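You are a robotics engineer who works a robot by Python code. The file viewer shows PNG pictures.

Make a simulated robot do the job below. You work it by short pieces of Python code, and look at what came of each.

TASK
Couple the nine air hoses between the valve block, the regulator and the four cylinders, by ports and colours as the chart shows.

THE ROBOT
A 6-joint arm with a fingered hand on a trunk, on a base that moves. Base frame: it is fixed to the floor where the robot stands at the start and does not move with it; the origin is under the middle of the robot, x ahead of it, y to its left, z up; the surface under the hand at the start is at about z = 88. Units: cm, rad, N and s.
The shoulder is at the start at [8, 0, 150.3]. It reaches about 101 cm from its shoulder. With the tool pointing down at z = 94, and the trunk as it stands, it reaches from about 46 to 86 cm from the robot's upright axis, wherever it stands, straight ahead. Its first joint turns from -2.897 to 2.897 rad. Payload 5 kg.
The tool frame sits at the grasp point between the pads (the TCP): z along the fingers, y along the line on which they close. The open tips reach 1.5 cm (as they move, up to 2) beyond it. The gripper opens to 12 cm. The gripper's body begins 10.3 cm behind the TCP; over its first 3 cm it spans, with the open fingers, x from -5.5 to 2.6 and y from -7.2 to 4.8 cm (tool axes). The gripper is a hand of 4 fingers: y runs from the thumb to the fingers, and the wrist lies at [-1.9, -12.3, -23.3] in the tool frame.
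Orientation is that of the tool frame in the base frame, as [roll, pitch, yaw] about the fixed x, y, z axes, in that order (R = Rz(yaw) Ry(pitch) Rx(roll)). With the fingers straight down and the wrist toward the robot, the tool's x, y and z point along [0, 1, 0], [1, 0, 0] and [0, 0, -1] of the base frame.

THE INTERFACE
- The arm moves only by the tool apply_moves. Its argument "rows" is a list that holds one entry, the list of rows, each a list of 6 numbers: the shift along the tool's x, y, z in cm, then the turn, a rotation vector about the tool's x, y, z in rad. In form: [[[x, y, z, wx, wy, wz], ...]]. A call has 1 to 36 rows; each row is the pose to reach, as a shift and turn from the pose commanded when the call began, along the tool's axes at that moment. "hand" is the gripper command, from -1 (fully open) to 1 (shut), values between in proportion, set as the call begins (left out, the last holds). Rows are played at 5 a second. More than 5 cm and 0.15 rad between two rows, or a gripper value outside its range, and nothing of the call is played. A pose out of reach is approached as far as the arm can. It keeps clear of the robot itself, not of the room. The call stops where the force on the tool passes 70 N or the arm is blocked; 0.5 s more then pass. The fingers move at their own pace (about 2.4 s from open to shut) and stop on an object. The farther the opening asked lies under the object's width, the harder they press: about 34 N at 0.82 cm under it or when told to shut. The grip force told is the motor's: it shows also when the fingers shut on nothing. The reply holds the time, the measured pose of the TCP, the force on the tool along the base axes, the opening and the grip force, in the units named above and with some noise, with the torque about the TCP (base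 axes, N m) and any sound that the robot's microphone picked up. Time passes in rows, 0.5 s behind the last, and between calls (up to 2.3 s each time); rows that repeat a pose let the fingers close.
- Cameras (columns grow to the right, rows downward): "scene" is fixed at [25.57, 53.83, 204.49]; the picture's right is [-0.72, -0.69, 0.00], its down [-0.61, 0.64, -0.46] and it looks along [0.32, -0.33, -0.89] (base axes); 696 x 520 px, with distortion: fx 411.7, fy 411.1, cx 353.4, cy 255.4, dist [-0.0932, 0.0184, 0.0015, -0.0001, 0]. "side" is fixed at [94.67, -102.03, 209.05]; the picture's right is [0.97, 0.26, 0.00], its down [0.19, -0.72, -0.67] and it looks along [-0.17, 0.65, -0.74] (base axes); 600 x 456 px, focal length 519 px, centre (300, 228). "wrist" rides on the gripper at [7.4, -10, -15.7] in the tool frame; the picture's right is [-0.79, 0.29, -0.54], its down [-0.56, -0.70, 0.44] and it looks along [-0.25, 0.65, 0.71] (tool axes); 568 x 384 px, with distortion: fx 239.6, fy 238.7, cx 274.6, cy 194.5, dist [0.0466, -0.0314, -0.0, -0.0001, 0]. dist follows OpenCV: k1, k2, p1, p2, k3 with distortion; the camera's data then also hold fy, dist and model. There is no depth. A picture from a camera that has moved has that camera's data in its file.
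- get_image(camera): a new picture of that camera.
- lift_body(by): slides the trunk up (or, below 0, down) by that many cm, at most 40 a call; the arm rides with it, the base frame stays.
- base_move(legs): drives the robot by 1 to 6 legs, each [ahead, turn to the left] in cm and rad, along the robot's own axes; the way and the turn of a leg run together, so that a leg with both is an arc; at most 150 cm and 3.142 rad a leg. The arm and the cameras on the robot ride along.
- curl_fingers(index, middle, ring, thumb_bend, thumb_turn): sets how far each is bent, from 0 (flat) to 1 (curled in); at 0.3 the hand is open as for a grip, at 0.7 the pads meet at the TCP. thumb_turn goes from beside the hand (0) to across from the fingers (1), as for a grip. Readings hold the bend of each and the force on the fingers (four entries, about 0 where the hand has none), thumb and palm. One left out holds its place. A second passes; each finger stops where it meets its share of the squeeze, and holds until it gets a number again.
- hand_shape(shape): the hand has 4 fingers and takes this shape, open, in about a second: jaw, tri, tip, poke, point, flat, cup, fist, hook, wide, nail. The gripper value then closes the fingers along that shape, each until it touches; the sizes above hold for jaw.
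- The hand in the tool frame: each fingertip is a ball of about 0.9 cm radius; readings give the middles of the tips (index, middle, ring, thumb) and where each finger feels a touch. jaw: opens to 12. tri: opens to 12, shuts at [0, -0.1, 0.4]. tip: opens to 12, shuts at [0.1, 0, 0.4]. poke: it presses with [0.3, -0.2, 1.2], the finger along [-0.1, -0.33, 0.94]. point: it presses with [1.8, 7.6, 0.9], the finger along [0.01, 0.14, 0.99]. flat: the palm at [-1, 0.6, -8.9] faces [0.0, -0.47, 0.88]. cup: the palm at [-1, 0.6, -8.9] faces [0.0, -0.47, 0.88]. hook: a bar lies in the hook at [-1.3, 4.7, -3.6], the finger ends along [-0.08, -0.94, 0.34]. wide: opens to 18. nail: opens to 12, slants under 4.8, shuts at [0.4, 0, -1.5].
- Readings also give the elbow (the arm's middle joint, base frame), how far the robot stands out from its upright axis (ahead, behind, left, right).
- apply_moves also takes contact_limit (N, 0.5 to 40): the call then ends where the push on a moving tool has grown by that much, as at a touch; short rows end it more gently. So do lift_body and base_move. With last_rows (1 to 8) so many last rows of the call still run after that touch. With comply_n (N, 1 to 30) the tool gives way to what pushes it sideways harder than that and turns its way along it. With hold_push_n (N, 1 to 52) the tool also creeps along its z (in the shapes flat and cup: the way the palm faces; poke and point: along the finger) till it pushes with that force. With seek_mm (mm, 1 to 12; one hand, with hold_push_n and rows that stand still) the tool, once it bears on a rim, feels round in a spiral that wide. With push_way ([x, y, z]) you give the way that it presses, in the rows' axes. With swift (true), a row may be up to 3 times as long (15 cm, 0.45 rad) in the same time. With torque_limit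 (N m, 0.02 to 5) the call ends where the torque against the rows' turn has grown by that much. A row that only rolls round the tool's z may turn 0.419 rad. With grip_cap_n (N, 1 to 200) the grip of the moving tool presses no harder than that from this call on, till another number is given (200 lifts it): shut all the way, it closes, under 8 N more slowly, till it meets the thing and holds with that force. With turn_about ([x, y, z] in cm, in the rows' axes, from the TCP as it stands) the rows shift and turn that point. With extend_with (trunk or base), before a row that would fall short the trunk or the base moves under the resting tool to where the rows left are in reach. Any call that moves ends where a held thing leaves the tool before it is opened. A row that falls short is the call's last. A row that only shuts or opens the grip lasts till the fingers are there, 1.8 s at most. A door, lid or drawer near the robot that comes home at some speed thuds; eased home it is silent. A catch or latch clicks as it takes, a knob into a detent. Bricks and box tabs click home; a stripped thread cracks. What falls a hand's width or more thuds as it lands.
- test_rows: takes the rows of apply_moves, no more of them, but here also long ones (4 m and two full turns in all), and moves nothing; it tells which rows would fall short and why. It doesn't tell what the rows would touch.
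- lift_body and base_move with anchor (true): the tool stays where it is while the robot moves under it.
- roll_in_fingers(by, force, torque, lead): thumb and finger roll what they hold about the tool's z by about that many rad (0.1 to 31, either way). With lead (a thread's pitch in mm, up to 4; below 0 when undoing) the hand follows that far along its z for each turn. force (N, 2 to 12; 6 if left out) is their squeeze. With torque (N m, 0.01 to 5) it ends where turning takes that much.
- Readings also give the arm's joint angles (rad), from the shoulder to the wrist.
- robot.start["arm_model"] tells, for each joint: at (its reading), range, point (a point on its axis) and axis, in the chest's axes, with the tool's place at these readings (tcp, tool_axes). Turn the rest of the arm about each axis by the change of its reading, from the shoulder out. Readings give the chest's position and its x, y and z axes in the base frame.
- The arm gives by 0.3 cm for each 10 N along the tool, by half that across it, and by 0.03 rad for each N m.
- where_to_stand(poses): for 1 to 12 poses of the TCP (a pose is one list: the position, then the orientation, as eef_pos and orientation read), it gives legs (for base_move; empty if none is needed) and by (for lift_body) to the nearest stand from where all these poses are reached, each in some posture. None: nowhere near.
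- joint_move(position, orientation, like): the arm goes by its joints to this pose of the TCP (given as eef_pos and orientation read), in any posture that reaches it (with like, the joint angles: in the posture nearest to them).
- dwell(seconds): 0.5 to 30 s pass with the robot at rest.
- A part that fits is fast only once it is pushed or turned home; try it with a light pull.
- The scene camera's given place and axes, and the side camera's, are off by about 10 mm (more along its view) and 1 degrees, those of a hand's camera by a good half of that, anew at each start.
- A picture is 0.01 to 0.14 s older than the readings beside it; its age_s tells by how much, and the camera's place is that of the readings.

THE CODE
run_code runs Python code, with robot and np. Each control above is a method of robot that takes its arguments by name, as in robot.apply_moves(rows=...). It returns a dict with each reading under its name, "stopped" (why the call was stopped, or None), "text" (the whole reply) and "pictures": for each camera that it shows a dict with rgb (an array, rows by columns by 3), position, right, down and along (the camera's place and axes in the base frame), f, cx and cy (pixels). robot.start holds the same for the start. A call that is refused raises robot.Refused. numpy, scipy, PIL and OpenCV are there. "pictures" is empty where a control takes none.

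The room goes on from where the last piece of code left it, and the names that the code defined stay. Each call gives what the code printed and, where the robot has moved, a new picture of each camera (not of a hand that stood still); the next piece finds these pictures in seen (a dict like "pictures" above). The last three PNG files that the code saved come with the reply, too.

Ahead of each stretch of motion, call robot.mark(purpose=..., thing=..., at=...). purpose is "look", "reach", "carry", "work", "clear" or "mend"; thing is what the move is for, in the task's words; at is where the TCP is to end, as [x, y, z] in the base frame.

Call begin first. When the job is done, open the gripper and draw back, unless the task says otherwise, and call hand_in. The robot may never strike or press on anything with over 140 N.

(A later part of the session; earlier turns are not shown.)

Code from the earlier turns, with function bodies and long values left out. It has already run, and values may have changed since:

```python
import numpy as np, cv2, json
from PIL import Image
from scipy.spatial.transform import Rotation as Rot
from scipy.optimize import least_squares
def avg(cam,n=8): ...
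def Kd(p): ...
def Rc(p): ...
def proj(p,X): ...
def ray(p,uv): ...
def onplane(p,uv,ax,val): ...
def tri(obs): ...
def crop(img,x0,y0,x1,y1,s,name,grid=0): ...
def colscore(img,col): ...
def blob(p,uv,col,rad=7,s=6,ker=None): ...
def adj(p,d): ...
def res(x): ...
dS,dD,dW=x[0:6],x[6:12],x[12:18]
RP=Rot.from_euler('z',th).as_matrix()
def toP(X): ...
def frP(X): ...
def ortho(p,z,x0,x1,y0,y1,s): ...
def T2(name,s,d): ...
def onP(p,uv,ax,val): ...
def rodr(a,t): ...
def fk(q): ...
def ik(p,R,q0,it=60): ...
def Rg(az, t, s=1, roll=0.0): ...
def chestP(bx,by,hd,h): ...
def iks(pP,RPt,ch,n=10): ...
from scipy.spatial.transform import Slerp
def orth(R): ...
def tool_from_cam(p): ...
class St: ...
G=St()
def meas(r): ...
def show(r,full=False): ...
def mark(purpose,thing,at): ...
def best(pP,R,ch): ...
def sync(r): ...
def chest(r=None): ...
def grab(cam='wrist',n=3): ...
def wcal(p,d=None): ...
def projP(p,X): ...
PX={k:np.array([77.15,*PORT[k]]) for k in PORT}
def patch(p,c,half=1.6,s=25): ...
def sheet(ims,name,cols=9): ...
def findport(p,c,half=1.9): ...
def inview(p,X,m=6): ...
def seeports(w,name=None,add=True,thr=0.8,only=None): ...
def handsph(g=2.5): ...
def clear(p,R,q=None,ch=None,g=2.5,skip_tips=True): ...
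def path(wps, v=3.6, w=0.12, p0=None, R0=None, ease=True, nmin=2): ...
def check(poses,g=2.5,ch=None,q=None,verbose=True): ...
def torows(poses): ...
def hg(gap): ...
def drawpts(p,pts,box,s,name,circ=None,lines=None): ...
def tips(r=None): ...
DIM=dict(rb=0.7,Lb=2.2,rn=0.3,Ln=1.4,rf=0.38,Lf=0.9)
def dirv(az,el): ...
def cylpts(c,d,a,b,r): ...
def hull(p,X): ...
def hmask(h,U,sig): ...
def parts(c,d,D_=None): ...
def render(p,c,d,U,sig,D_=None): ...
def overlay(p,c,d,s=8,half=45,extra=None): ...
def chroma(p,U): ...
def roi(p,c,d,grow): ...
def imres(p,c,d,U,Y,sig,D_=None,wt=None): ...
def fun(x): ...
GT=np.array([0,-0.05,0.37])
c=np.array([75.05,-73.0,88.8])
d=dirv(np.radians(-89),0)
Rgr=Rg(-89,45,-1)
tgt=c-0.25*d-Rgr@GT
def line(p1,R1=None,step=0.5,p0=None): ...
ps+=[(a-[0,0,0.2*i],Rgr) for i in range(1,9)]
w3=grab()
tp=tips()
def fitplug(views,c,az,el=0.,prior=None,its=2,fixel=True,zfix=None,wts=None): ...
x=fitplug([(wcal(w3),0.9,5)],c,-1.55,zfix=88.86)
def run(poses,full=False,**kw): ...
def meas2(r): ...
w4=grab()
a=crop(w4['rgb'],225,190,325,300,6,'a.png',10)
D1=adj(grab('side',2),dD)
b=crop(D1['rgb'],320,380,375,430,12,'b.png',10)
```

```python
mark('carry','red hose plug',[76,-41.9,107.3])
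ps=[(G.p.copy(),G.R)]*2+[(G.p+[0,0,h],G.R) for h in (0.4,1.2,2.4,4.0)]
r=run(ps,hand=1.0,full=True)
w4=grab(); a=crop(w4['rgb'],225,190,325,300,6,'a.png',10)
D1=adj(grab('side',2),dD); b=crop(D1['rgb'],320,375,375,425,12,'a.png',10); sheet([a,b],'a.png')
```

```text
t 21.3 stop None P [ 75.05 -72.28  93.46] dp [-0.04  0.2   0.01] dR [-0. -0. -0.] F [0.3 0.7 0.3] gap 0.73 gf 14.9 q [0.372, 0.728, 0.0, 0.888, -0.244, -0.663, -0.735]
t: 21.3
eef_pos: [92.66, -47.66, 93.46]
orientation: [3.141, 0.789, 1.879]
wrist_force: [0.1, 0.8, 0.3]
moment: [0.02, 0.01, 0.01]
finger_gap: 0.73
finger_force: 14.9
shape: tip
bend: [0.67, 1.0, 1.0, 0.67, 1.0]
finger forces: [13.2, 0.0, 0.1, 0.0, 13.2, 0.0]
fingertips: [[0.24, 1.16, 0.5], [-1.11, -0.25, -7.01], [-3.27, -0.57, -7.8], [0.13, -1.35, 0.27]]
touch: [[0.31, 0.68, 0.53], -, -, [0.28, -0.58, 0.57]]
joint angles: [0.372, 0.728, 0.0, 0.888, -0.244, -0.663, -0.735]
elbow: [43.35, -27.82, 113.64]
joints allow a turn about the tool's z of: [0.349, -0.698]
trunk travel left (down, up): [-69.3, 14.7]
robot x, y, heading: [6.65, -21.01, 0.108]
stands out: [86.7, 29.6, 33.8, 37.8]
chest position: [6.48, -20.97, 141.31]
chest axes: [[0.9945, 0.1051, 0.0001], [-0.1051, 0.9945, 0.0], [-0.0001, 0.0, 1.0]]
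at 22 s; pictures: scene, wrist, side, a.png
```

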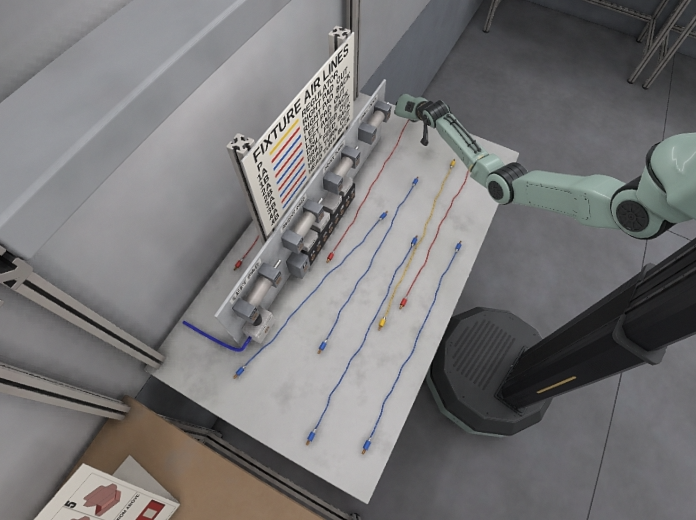

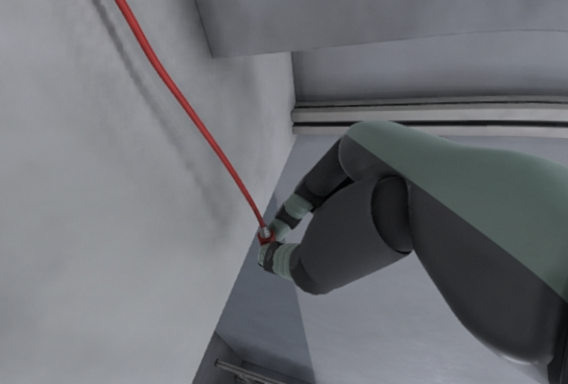

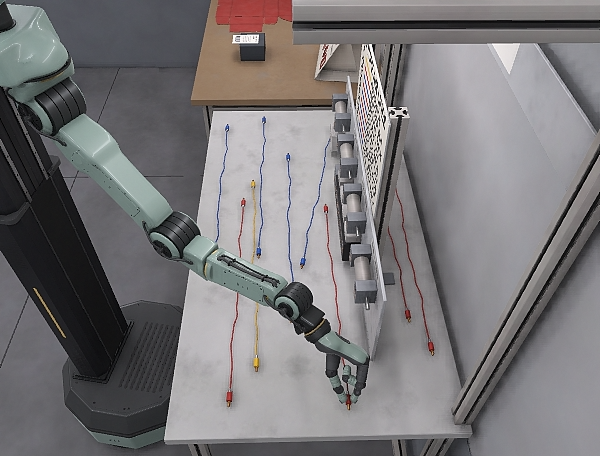

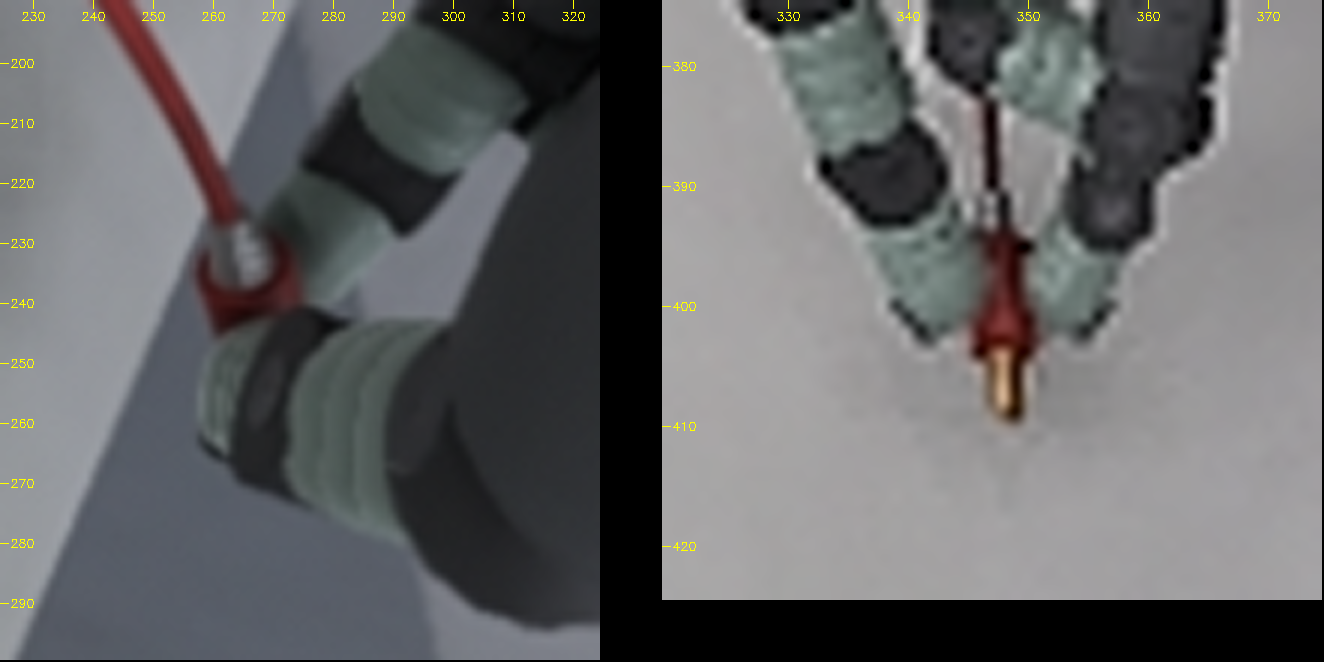

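```python
PLUG=np.array([0.42,0.03,0.68])   # first guess of the body's centre in the tool frame
def hold_pose(cP,R,pl=None): return np.array(cP,float)-R@(PLUG if pl is None else pl)
Rin=Rg(0,45,-1)
port=PX['DFo']
ps=path([(np.array([64,-76,103]),Rg(-85,45,-1)),(np.array([45,-78,112]),Rg(-70,45,-1)),(np.array([52,-56,110]),Rg(-25,45,-1)),(hold_pose(port-[7.5,0,0],Rin),Rin)])
e,wst,qs=check(ps,1)
print(robot.test_rows(rows=[torows(ps)])['text'])
if e<0.3 and wst[0]>1:
    mark('carry','red hose plug',port-[1,0,0])
    r=run(ps,full=True)
```

```text
rows 26 ikerr 0.0 clear (5.3, 'iMCP', 'panel', 0) maxdq 0.14 qmin [ 0.37  0.39  0.89 -0.24 -1.88 -2.  ] qmax [ 0.98  0.73  2.02  1.01 -0.66 -0.73]
every row is in reach
fingertips at the last pose, as now bent (base frame): [[78.4, -18.9, 107.4], [74.6, -21.5, 113.7], [75.6, -21.5, 115.8], [79.0, -21.3, 107.7]]
t 23.5 stop stopped in row 8: the held thing left the tool; the commanded pose is now the measured one P [ 61.59 -76.29 104.49] dp [0. 0. 0.] dR [0. 0. 0.] F [ 0.5 -0.5 -0.2] gap 0.0 gf 24.7 q [0.604, 0.536, 0.0, 1.567, 0.152, -1.134, -1.192]
t: 23.5
eef_pos: [80.92, -55.37, 104.49]
orientation: [3.14, 0.795, 1.993]
wrist_force: [0.6, -0.3, -0.2]
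moment: [-0.05, 0.04, -0.06]
finger_gap: 0.0
finger_force: 24.7
shape: tip
bend: [0.68, 0.93, 0.95, 0.7, 1.0]
finger forces: [0.2, 0.1, 0.1, 0.0, 0.0, 0.1]
fingertips: [[0.34, 0.67, 0.6], [-1.14, -0.39, -5.51], [-3.38, -0.83, -6.53], [-0.15, -0.94, 0.42]]
joint angles: [0.604, 0.536, 0.0, 1.567, 0.152, -1.134, -1.192]
elbow: [35.54, -31.63, 108.45]
joints allow a turn about the tool's z of: [3.316, -2.269]
trunk travel left (down, up): [-69.3, 14.7]
robot x, y, heading: [6.65, -21.01, 0.108]
stands out: [75.1, 29.6, 33.8, 44.3]
chest position: [6.94, -20.88, 141.27]
chest axes: [[0.9945, 0.1051, -0.0027], [-0.1051, 0.9945, -0.0006], [0.0026, 0.0009, 1.0]]
heard: thud
stopped in row 8: the held thing left the tool; the commanded pose is now the measured one
at 24 s; pictures: scene, wrist, side
```

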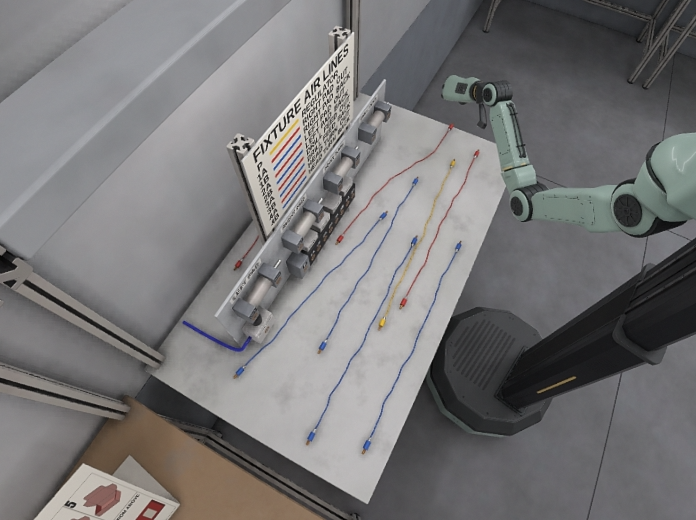

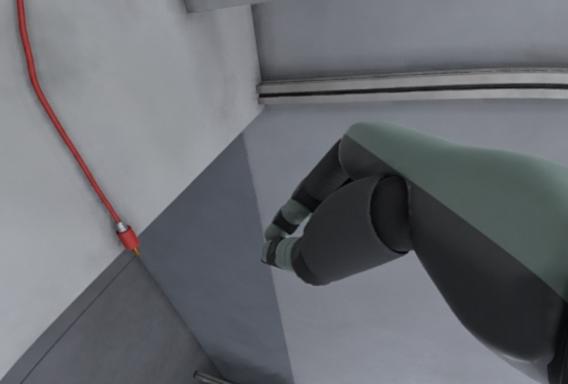

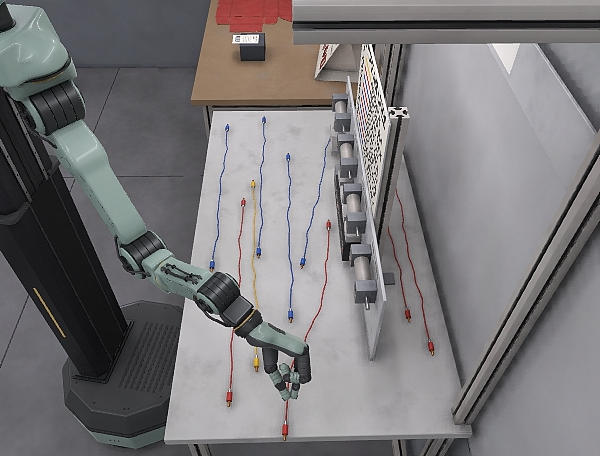

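```python
D1=adj(grab('side',2),dD); S1=adj(grab('scene',2),dS); w5=grab()
c=toP(onplane(D1,(285,429.5),2,88.85))[0]; print(c)
x=fitplug([(D1,0.7,4)],c,-1.65,zfix=88.85); print('side',x)
x2=fitplug([(wcal(w5),0.9,7)],x[:3],x[3],zfix=88.85); print('wrist',x2)
x3=fitplug([(wcal(w5),0.9,7),(D1,0.7,4)],x[:3],x[3],fixel=False); print('both',x3)
sheet([overlay(D1,x[:3],dirv(x[3],0),15,20),overlay(wcal(w5),x2[:3],dirv(x2[3],0),10,30)],'a.png')
print(toP(onplane(D1,blob(D1,(329,225),'R'),2,88.85)))
Image.fromarray(ortho(S1,88.4,25,105,-90,60,8)).save('b.png')
crop(D1['rgb'],255,345,325,415,12,'c.png',10)
```

```text
[ 60.19 -78.05  88.85]
side [ 60.14 -78.05  88.85  -1.61  -0.  ]
wrist [ 60.53 -77.95  88.85  -1.63   0.  ]
both [ 60.35 -77.7   89.18  -1.65   0.03]
[[ 74.25 -13.33  88.85]]
at 24 s; pictures: a.png, b.png, c.png
```

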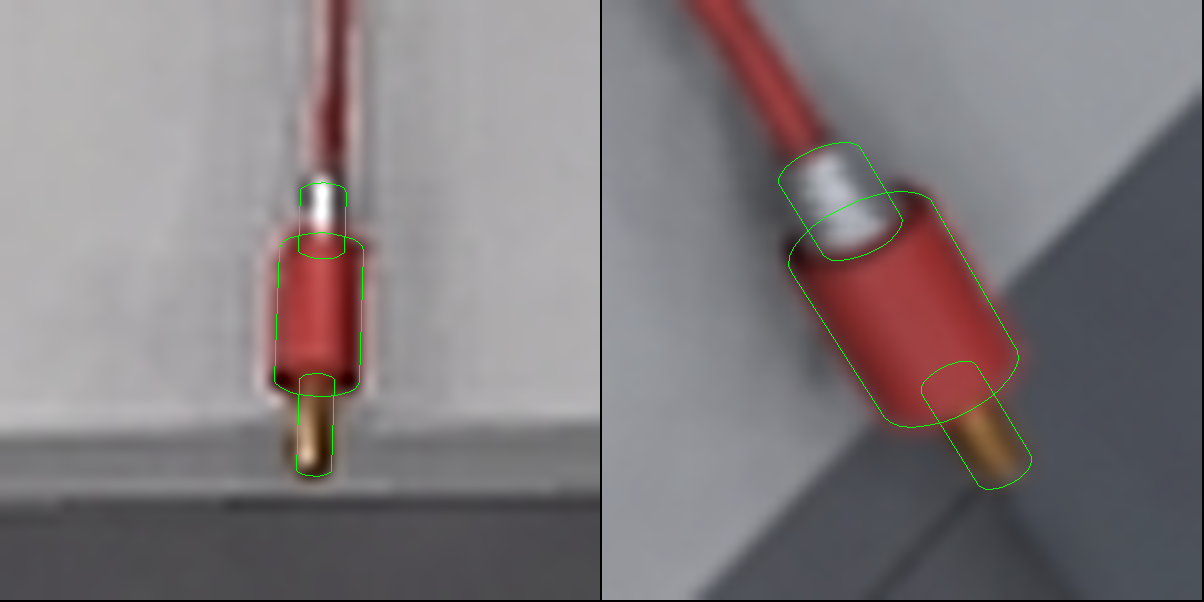

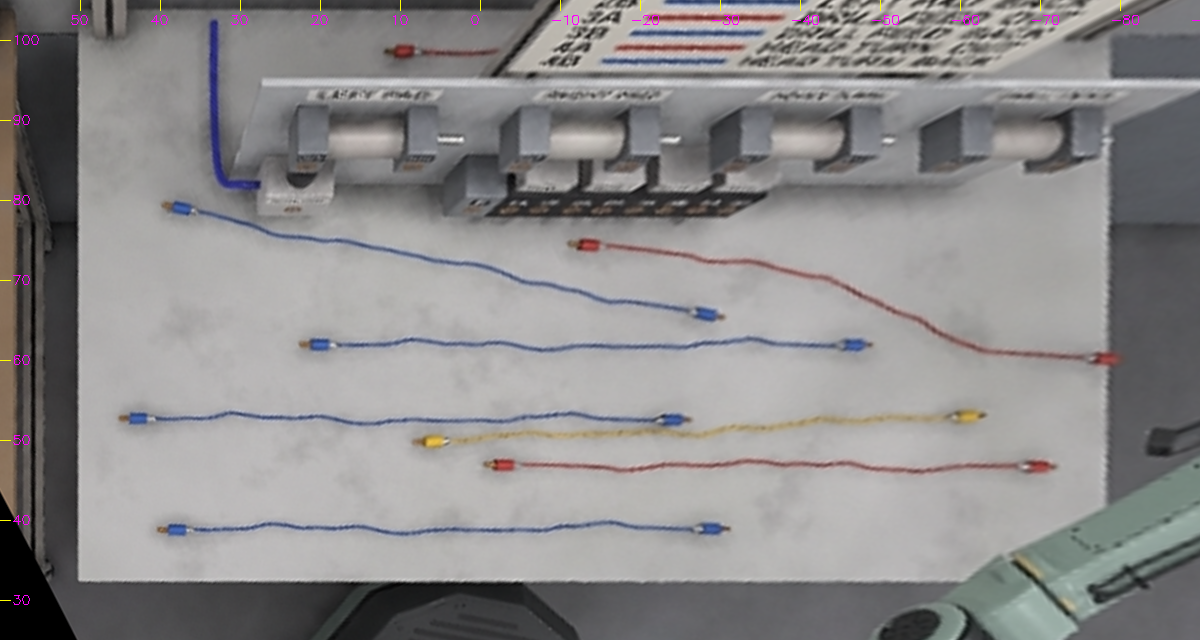

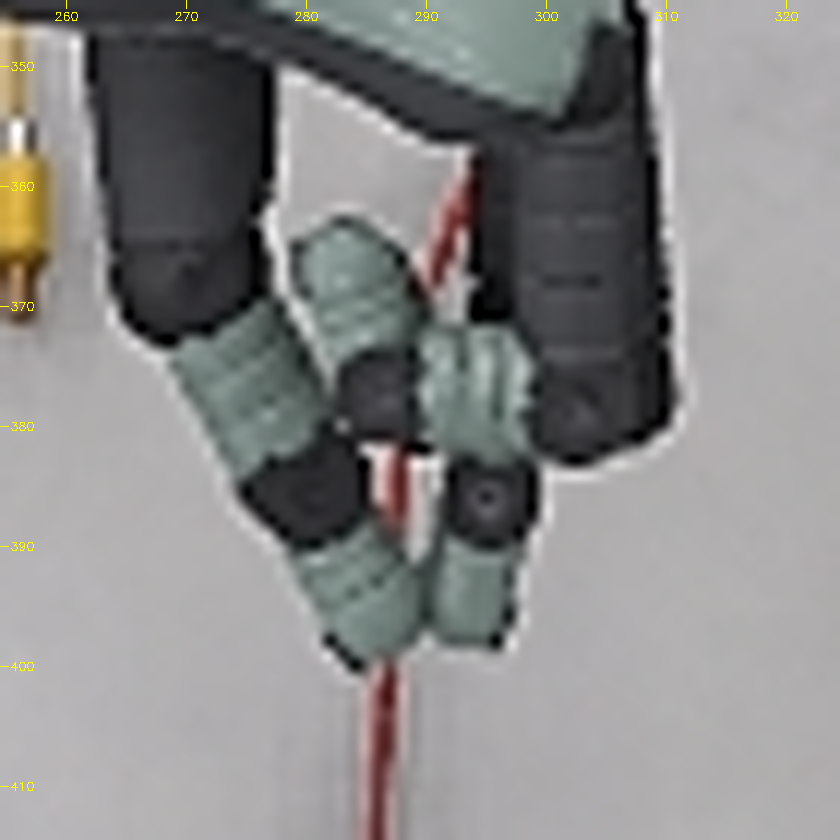

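```python
c=np.array([60.15,-78.05,88.8]); az=-93; d=dirv(np.radians(az),0); Rgr=Rg(az,45,-1,roll=5)
tgt=c-0.2*d-Rgr@GT; tgt[2]=89.42
mark('mend','red hose plug',tgt)
ps=path([(tgt+[0,0,6],Rgr),(tgt+[0,0,0.5],Rgr)],v=3.0); check(ps,3)
r=run(ps,hand=hg(3.0),grip_cap_n=6)
down=G.R.T@np.array([0,0,-1.])
r=run([(G.p,G.R)]*6,hold_push_n=4,push_way=[float(v) for v in down],full=True); print(tips()[[0,3]])
w4=grab(); a=crop(w4['rgb'],225,190,325,300,6,'a.png',10)
D1=adj(grab('side',2),dD); b=crop(D1['rgb'],258,400,313,450,12,'a.png',10); sheet([a,b],'a.png')
```

```text
rows 7 ikerr 0.02 clear (1.4, 'ttip', 'table', 6) maxdq 0.1 qmin [ 0.59  0.43  1.29  0.01 -1.13 -1.19] qmax [ 0.61  0.54  1.57  0.15 -0.68 -0.97]
t 25.4 stop None P [ 60.07 -77.37  89.9 ] dp [-0.13  0.22 -0.02] dR [ 0.   -0.01  0.  ] F [-0.3 -0.2  0. ] gap 2.72 gf 0.1 q [0.592, 0.424, 0.0, 1.283, 0.017, -0.667, -0.972]
   > joints allow a turn about the tool's z of: [0.349, -1.571]
t 26.9 stop None P [ 60.12 -77.47  89.5 ] dp [0. 0. 0.] dR [0. 0. 0.] F [ 0.7 -0.2  3.3] gap 2.89 gf 0.1 q [0.59, 0.424, 0.0, 1.267, 0.014, -0.651, -0.972]
t: 26.9
eef_pos: [79.85, -56.92, 89.5]
orientation: [3.011, 0.782, 1.717]
wrist_force: [0.7, 0.0, 3.3]
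mean force: [-0.24, 0.3, 1.83]
moment: [-0.07, 0.08, 0.03]
finger_gap: 2.89
finger_force: 0.1
shape: tip
bend: [0.59, 0.93, 0.95, 0.6, 1.0]
finger forces: [0.0, 0.0, 0.0, 0.0, 3.3, 0.1]
fingertips: [[0.11, 2.34, 0.49], [-1.05, -0.39, -5.54], [-3.38, -0.83, -6.53], [-0.19, -2.44, 0.2]]
touch: [-, -, -, [0.25, -2.89, 1.41]]
joint angles: [0.59, 0.424, 0.0, 1.267, 0.014, -0.651, -0.972]
elbow: [32.49, -29.72, 105.84]
joints allow a turn about the tool's z of: [0.349, -1.571]
trunk travel left (down, up): [-69.3, 14.7]
robot x, y, heading: [6.65, -21.01, 0.108]
stands out: [73.9, 29.6, 33.8, 45.9]
chest position: [6.54, -20.85, 141.35]
chest axes: [[0.9945, 0.1051, 0.0003], [-0.1051, 0.9945, -0.0001], [-0.0003, 0.0001, 1.0]]
[[ 62.47 -77.87  89.29]
 [ 57.68 -77.62  89.27]]
at 27 s; pictures: scene, wrist, side, a.png
```

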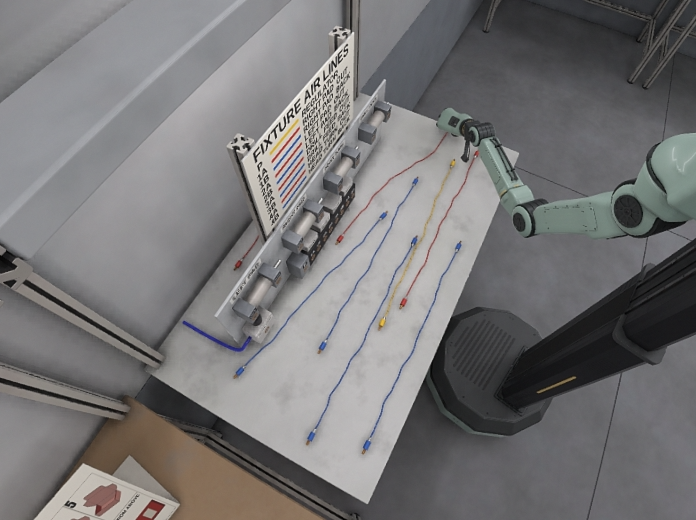

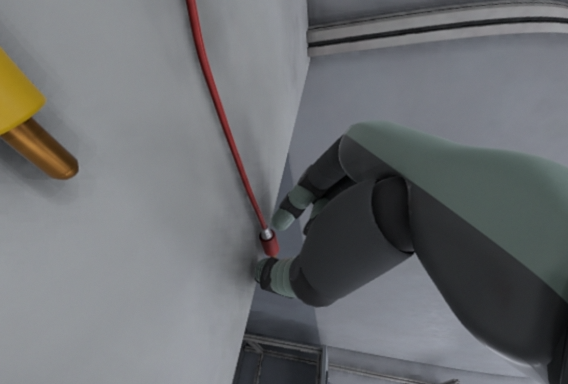

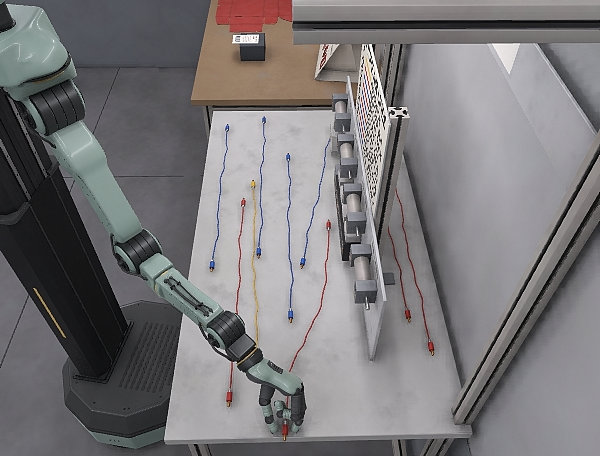

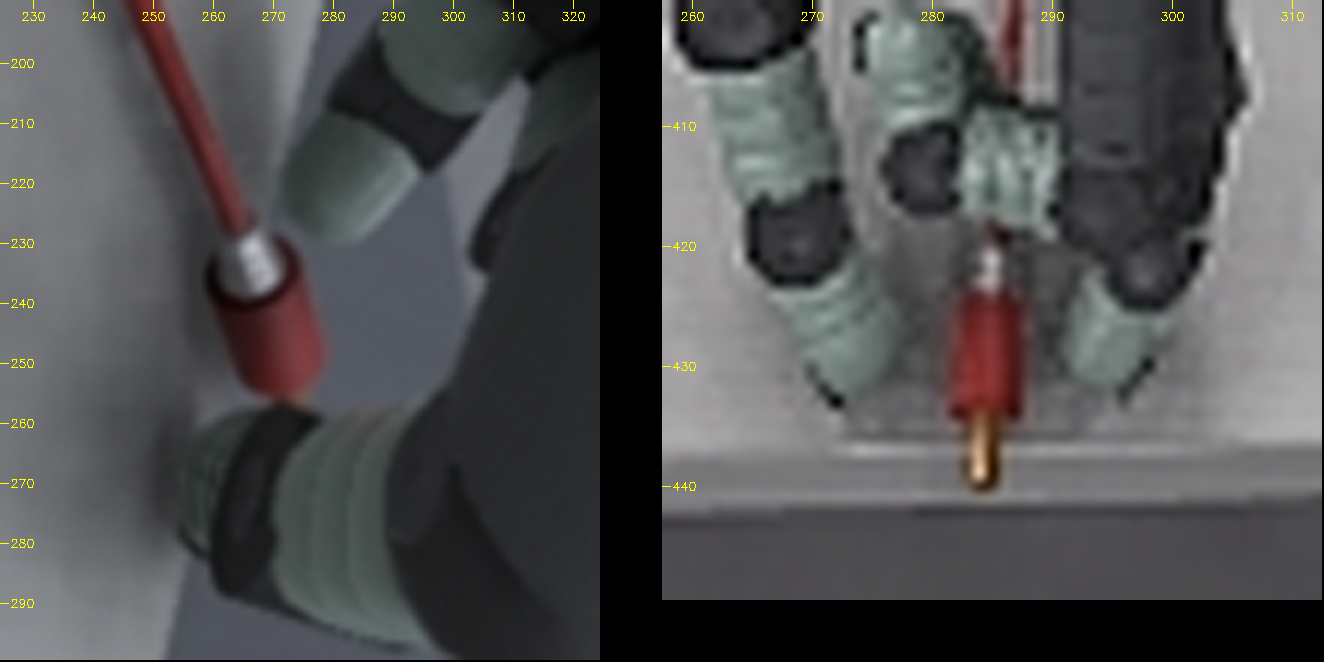

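```python
r=run([(G.p,G.R)]*8,hand=1.0,grip_cap_n=6,hold_push_n=4,push_way=[float(v) for v in down],full=True)
def snap(box=(240,205,310,280),s=6):
    w=grab(n=2); return w,crop(w['rgb'],*box,s,'tmp.png',10)
wa,a=snap()
ps=[(G.p+[0,0,h],G.R) for h in (0.4,1.0,2.0)]
r=run(ps,full=True); wb,b=snap()
D1=adj(grab('side',2),dD); u=projP(D1,G.p)[0]; c_=crop(D1['rgb'],int(u[0])-20,int(u[1])-20,int(u[0])+20,int(u[1])+20,11,'tmp.png',10); sheet([a,b,c_],'tmp.png')
```

```text
t 29.4 stop None P [ 60.14 -77.46  89.41] dp [0. 0. 0.] dR [0. 0. 0.] F [-0.4 -1.1  4.1] gap 0.55 gf 6.3 q [0.592, 0.424, 0.0, 1.264, 0.017, -0.646, -0.974]
t: 29.4
eef_pos: [79.87, -56.9, 89.41]
orientation: [3.005, 0.782, 1.713]
wrist_force: [-0.1, -1.2, 4.1]
mean force: [-0.38, -0.24, 3.63]
moment: [-0.01, 0.01, -0.03]
finger_gap: 0.55
finger_force: 6.3
shape: tip
bend: [0.67, 1.0, 1.0, 0.67, 1.0]
finger forces: [7.3, 0.1, 0.0, 0.0, 7.2, 0.0]
fingertips: [[0.29, 1.08, 0.44], [-1.1, -0.2, -6.87], [-3.33, -0.69, -7.63], [-0.17, -1.51, 0.39]]
touch: [[0.44, 0.56, 0.75], -, -, [0.16, -0.9, 0.66]]
joint angles: [0.592, 0.424, 0.0, 1.264, 0.017, -0.646, -0.974]
elbow: [32.49, -29.72, 105.84]
joints allow a turn about the tool's z of: [0.349, -1.571]
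trunk travel left (down, up): [-69.3, 14.7]
robot x, y, heading: [6.65, -21.01, 0.108]
stands out: [72.7, 29.6, 33.8, 45.8]
chest position: [6.61, -20.98, 141.32]
chest axes: [[0.9945, 0.1051, 0.0004], [-0.1051, 0.9945, -0.0001], [-0.0004, 0.0001, 1.0]]
t 30.3 stop None P [ 60.01 -77.42  90.99] dp [-0.13  0.04 -0.42] dR [0. 0. 0.] F [-0.7 -0.1 -0.4] gap 0.38 gf 3.3 q [0.592, 0.424, 0.0, 1.318, 0.019, -0.703, -0.974]
t: 30.3
eef_pos: [79.73, -56.9, 90.99]
orientation: [3.008, 0.779, 1.718]
wrist_force: [-0.6, -0.3, -0.4]
moment: [0.02, -0.03, 0.02]
finger_gap: 0.38
finger_force: 3.3
shape: tip
bend: [0.66, 0.98, 1.0, 0.68, 1.0]
finger forces: [3.5, 0.1, 0.0, 0.0, 3.7, 0.0]
fingertips: [[0.24, 1.11, 0.58], [-1.12, -0.46, -6.45], [-3.22, -0.61, -7.36], [-0.12, -1.67, 0.42]]
touch: [[0.4, 0.39, 0.73], -, -, [0.17, -0.86, 0.7]]
joint angles: [0.592, 0.424, 0.0, 1.318, 0.019, -0.703, -0.974]
elbow: [32.45, -29.55, 106.11]
joints allow a turn about the tool's z of: [0.349, -1.571]
trunk travel left (down, up): [-69.3, 14.7]
robot x, y, heading: [6.65, -21.01, 0.108]
stands out: [72.9, 29.6, 33.8, 45.7]
chest position: [6.66, -21.0, 141.32]
chest axes: [[0.9945, 0.1051, 0.0], [-0.1051, 0.9945, 0.0001], [0.0, -0.0001, 1.0]]
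at 30 s; pictures: scene, wrist, side, tmp.png
```

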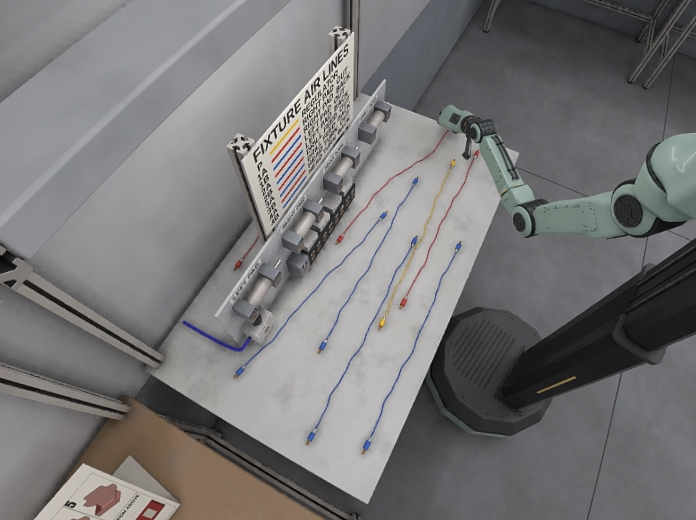

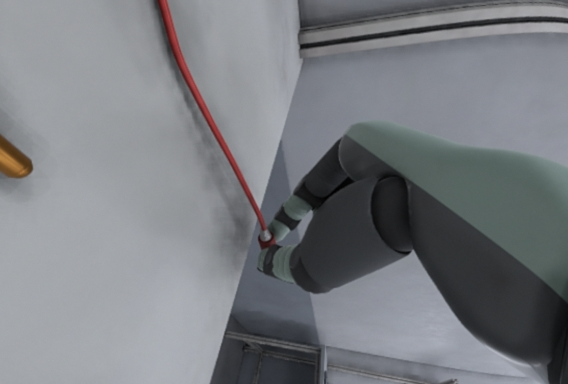

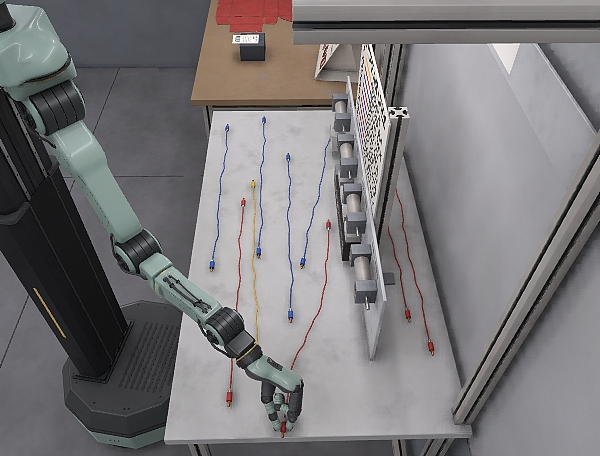

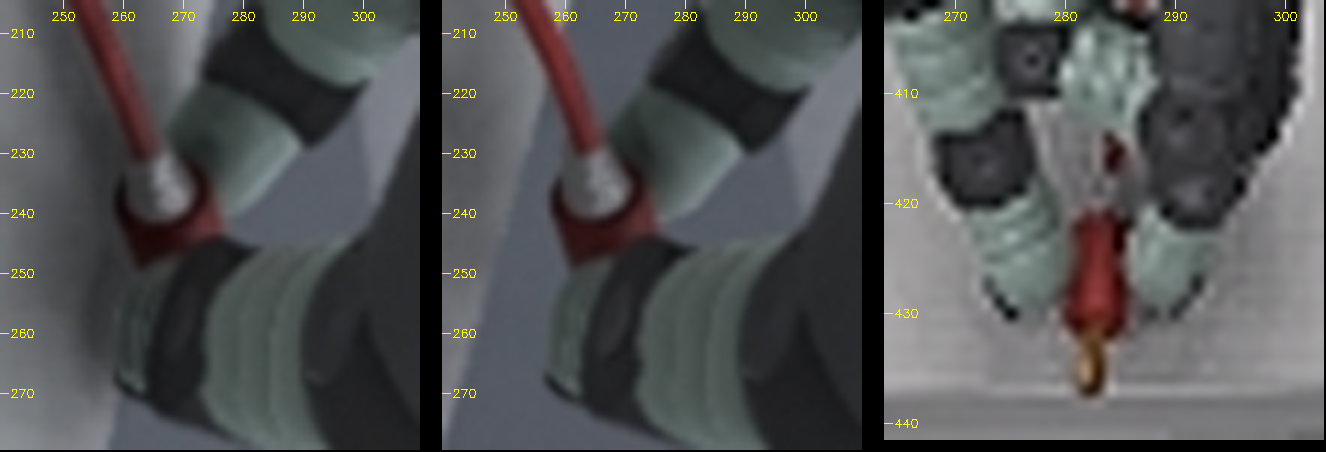

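```python
G.p,_=meas2(G.last)
r=robot.dwell(seconds=3); show(r,True); wc,c2=snap()
D1=adj(grab('side',2),dD); u=projP(D1,G.p)[0]; c_=crop(D1['rgb'],int(u[0])-20,int(u[1])-20,int(u[0])+20,int(u[1])+20,11,'tmp.png',10); sheet([b,c2,c_],'tmp.png')
def shift(w1,w2,box=(257,228,277,247)):
    x0,y0,x1,y1=box; f=lambda w: cv2.resize(w['rgb'].astype(np.float32)[y0-5:y1+5,x0-5:x1+5],None,fx=10,fy=10,interpolation=cv2.INTER_CUBIC)
    A,B=f(w1),f(w2); ch_=lambda A:(A[...,0]-A[...,1])/(A.sum(-1)+40)
    m=cv2.matchTemplate(np.clip(ch_(B),0,1),np.clip(ch_(A),0,1)[50:-50,50:-50],cv2.TM_CCOEFF_NORMED); _,mx,_,l=cv2.minMaxLoc(m); return (np.array(l)-50)/10,mx
print(shift(wa,wb),shift(wb,wc))
```

```text
t 33.3 stop None P [ 60.   -77.44  90.98] dp [-0.01 -0.02 -0.01] dR [0. 0. 0.] F [-0.2  0.8 -0.5] gap 0.57 gf 3.2 q [0.592, 0.424, 0.0, 1.318, 0.017, -0.702, -0.972]
t: 33.3
eef_pos: [79.73, -56.92, 90.98]
orientation: [3.01, 0.779, 1.718]
wrist_force: [-0.4, 0.7, -0.5]
mean force: [0.06, -0.05, -0.24]
moment: [0.03, 0.0, -0.02]
finger_gap: 0.57
finger_force: 3.2
shape: tip
bend: [0.66, 0.97, 0.99, 0.66, 1.0]
finger forces: [3.5, 0.0, 0.0, 0.1, 3.3, 0.0]
fingertips: [[0.24, 1.11, 0.58], [-1.13, -0.34, -6.35], [-3.33, -0.68, -7.27], [-0.14, -1.64, 0.38]]
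touch: [[0.31, 0.4, 0.57], -, -, [0.11, -0.95, 0.6]]
joint angles: [0.592, 0.424, 0.0, 1.318, 0.017, -0.702, -0.972]
elbow: [32.45, -29.55, 106.11]
trunk travel left (down, up): [-69.3, 14.7]
robot x, y, heading: [6.65, -21.01, 0.108]
stands out: [73.0, 29.6, 33.8, 45.7]
chest position: [6.58, -20.99, 141.41]
chest axes: [[0.9945, 0.1051, -0.0001], [-0.1051, 0.9945, 0.0001], [0.0001, -0.0001, 1.0]]
(array([-0.9, -0.5]), 0.9608649015426636) (array([0.1, 0.6]), 0.9754955768585205)
at 33 s; pictures: scene, wrist, side, tmp.png
```

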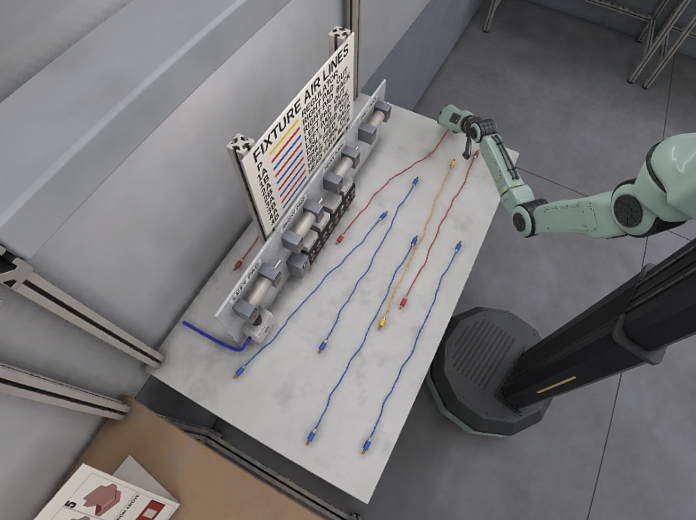

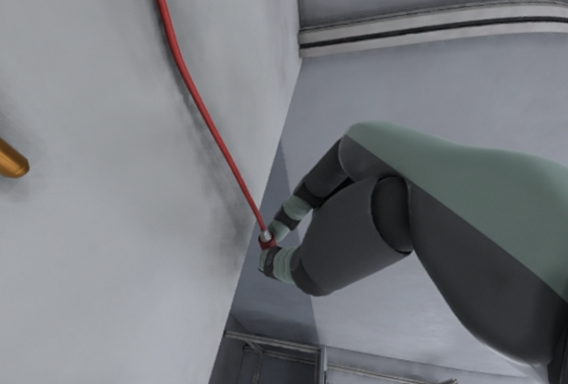

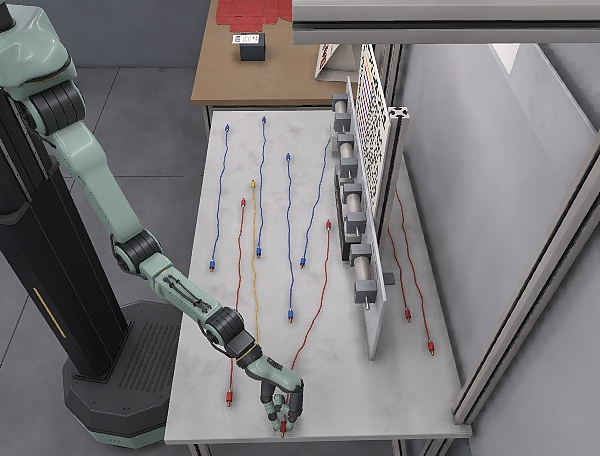

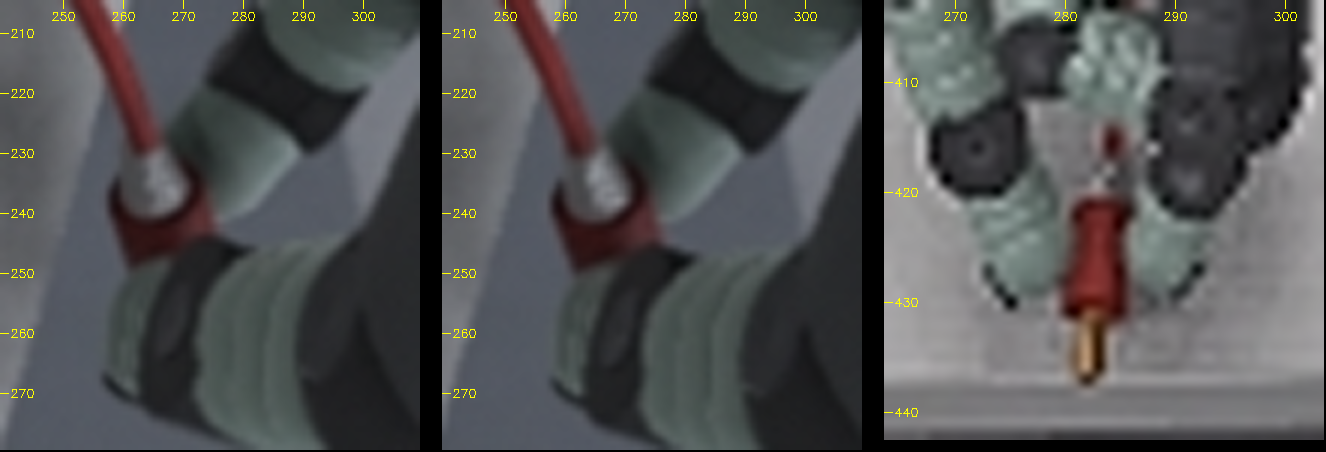

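```python
def fingerwt(p,U):
    f=p['rgb'].astype(np.float32); g=(f[...,1]-(f[...,0]+f[...,2])/2); 
    grn=(g>3.5)&(f[...,1]>f[...,0]+4)&(f[...,1]>=f[...,2]-1)
    drk=(f.max(-1)<62)&((f.max(-1)-f.min(-1))<12)
    m=cv2.dilate((grn|drk).astype(np.uint8),np.ones((2,2),np.uint8)) if p['rgb'].shape[1]==568 else (grn|drk).astype(np.uint8)
    return 1.0-m[U[:,1].astype(int),U[:,0].astype(int)]
def fitplug(views,c,az,el=0.,prior=None,its=2,fixel=True,zfix=None,fing=False):
    x=np.r_[c,az,el]; x0=x.copy()
    sg=np.array(prior if prior is not None else [2,2,0.01 if zfix else 2,1,0.001 if fixel else 1])
    if zfix: x0[2]=zfix
    for it in range(its):
        d=dirv(x[3],x[4]); Us=[roi(p,x[:3],d,g) for p,sig,g in views]; Ys=[chroma(v[0],U) for v,U in zip(views,Us)]
        Ws=[fingerwt(v[0],U) if fing else None for v,U in zip(views,Us)]
        def fun(x):
            d=dirv(x[3],x[4])
            return np.concatenate([imres(v[0],x[:3],d,U,Y,v[1],wt=w_)/0.03 for v,U,Y,w_ in zip(views,Us,Ys,Ws)]+[(x-x0)/sg*3])
        x=least_squares(fun,x,x_scale=0.1,loss='soft_l1').x
    return x
pm,Rm=meas2(G.last); c=pm+Rm@np.array([0.4,-0.25,0.7])
xs=fitplug([(D1,0.7,3)],c,np.radians(-96),zfix=c[2],fing=True); print(xs[:3],np.degrees(xs[3:]),Rm.T@(xs[:3]-pm))
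xb=fitplug([(D1,0.7,3),(wcal(wc),0.9,4)],c,np.radians(-96),fixel=False,fing=True); print(xb[:3],np.degrees(xb[3:]),Rm.T@(xb[:3]-pm))
sheet([overlay(D1,xb[:3],dirv(*xb[3:]),15,15),overlay(wcal(wc),xb[:3],dirv(*xb[3:]),10,25)],'a.png')
DPL=Rm.T@dirv(xs[3],0); PLUG=Rm.T@(xb[:3]-pm); print(DPL,PLUG)
def align(R,dt,want=np.array([1.,0,0])):
    d=R@dt; ax=np.cross(d,want); s=np.linalg.norm(ax)
    return R if s<1e-9 else rodr(ax/s,np.arctan2(s,d@want))@R
Rin=align(Rg(0,45,-1,roll=0),DPL)
ps=path([(np.array([54,-77,101]),Rg(-95,45,-1,3)),(np.array([41,-79,116]),Rg(-95,45,-1)),(np.array([50,-60,111]),Rg(-40,45,-1)),(hold_pose(port-[7.0,0,0],Rin),Rin)],v=2.8,w=0.11)
e,wst,qs=check(ps,1)
```

```text
[ 59.77 -77.8   90.18] [-94.39   0.  ] [ 0.28 -0.29  0.81]
[ 59.8  -77.93  90.53] [-95.48   1.02] [-0.05 -0.22  0.66]
[-0.71 -0.02  0.7 ] [-0.05 -0.22  0.66]
rows 33 ikerr 0.02 clear (3.4, 'ttip', 'table', 0) maxdq 0.11 qmin [ 0.4   0.37  1.32  0.01 -1.82 -2.02] qmax [ 0.94  0.59  2.12  0.99 -0.7  -0.97]
at 33 s; pictures: a.png
```

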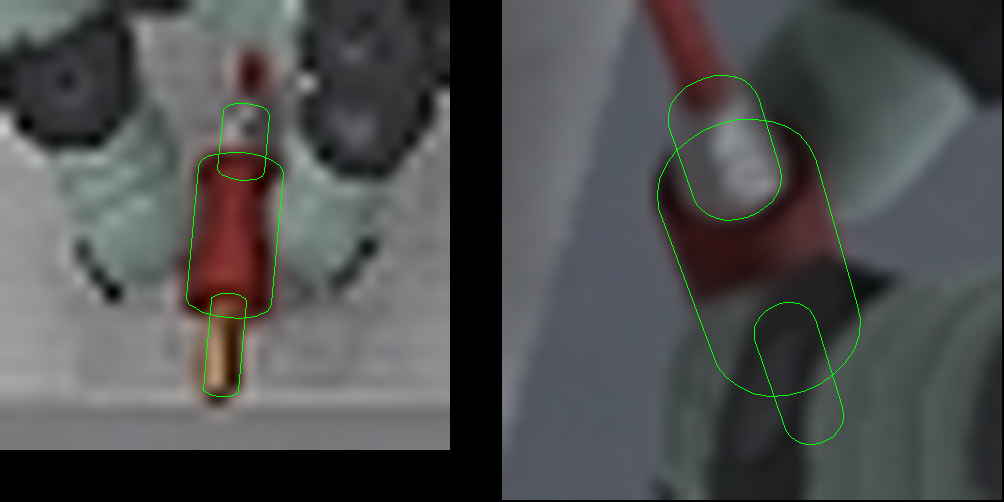

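```python
PLUG=np.array([0.3,-0.25,0.7])
mark('carry','red hose plug',port-[1,0,0])
r=run(ps,full=True)
```

```text
t 40.4 stop None P [ 69.67 -41.81 107.96] dp [ 0.03 -0.12  0.28] dR [0.01 0.   0.01] F [0.6 0.5 0.3] gap 0.55 gf 3.0 q [0.4, 0.599, 0.0, 1.571, 0.998, -1.799, -2.016]
t: 40.4
eef_pos: [78.75, -20.02, 107.96]
orientation: [3.132, 0.779, -2.827]
wrist_force: [0.4, 0.6, 0.3]
moment: [0.0, 0.03, 0.01]
finger_gap: 0.55
finger_force: 3.0
shape: tip
bend: [0.68, 0.98, 0.99, 0.68, 1.0]
finger forces: [3.6, 0.1, 0.1, 0.0, 3.7, 0.1]
fingertips: [[0.23, 0.98, 0.46], [-1.05, -0.38, -6.34], [-3.33, -0.68, -7.27], [-0.14, -1.63, 0.44]]
touch: [[0.33, 0.36, 0.59], -, -, [0.17, -0.98, 0.66]]
joint angles: [0.4, 0.599, 0.0, 1.571, 0.998, -1.799, -2.016]
elbow: [39.47, -27.62, 109.84]
joints allow a turn about the tool's z of: [4.014, -0.349]
trunk travel left (down, up): [-69.3, 14.7]
robot x, y, heading: [6.65, -21.01, 0.108]
stands out: [74.5, 29.6, 33.8, 33.8]
chest position: [6.6, -20.98, 141.41]
chest axes: [[0.9945, 0.1051, -0.0002], [-0.1051, 0.9945, 0.0001], [0.0002, -0.0001, 1.0]]
at 40 s; pictures: scene, wrist, side
```

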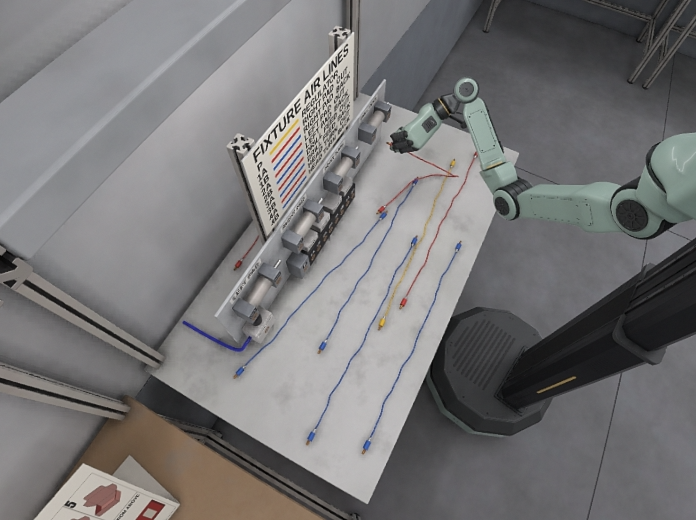

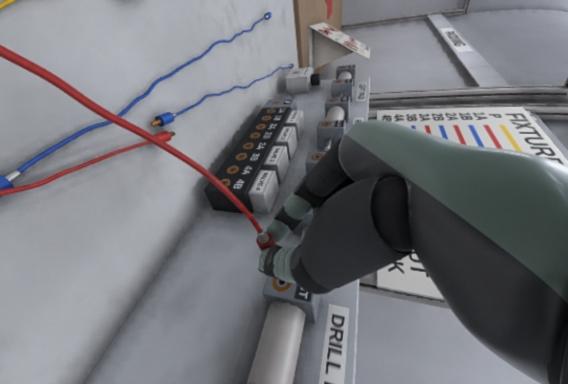

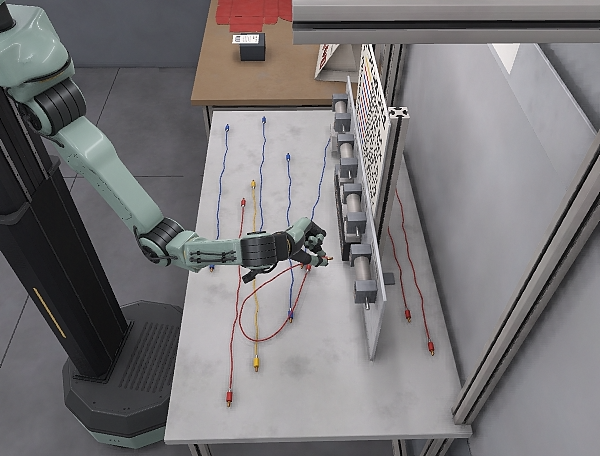

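```python
W6=grab(n=4); D6=grab('side',3); S6=grab('scene',3)
pm,Rm=meas2(G.last)
def trio(c,d,w,Dp,Sp,name,port=None,hw=50):
    ex=[]
    if port is not None:
        t=np.linspace(0,2*np.pi,40); ex=[port+rr*np.c_[0*t,np.cos(t),np.sin(t)] for rr in (0.3,1.05)]
    ims=[overlay(wcal(w),c,d,6,hw,ex)]
    if Dp is not None: ims.append(overlay(adj(Dp,dD),c,d,12,25,ex))
    if Sp is not None: ims.append(overlay(adj(Sp,dS),c,d,12,25,ex))
    sheet(ims,name)
trio(pm+Rm@PLUG,Rm@DPL,W6,D6,S6,'a.png',port,55)
crop(W6['rgb'],200,60,380,330,5,'b.png',10)
seeports(W6,'c.png',add=False,thr=0.5)
```

```text
REG [-0.66  0.48] 0.58; P [-0.28  0.4 ] 0.69; 1A [-0.38  0.47] 0.65; 1B [-0.26  0.48] 0.68; 2A [-0.3   0.49] 0.7; 2B [-0.17  0.48] 0.73; 3A [-0.14  0.45] 0.77; 3B [-0.06  0.43] 0.77; 4A [-0.05  0.44] 0.79; 4B [0.15 0.56] 0.57; LPo [-0.53  0.25] 0.57; LPb [-0.08  0.23] 0.56; RPo [-0.14  0.22] 0.74; RPb [-0.04  0.23] 0.77; HTo [-0.03  0.22] 0.87; DFo [-0.03  0.24] 0.67;
at 41 s; pictures: a.png, b.png, c.png
```

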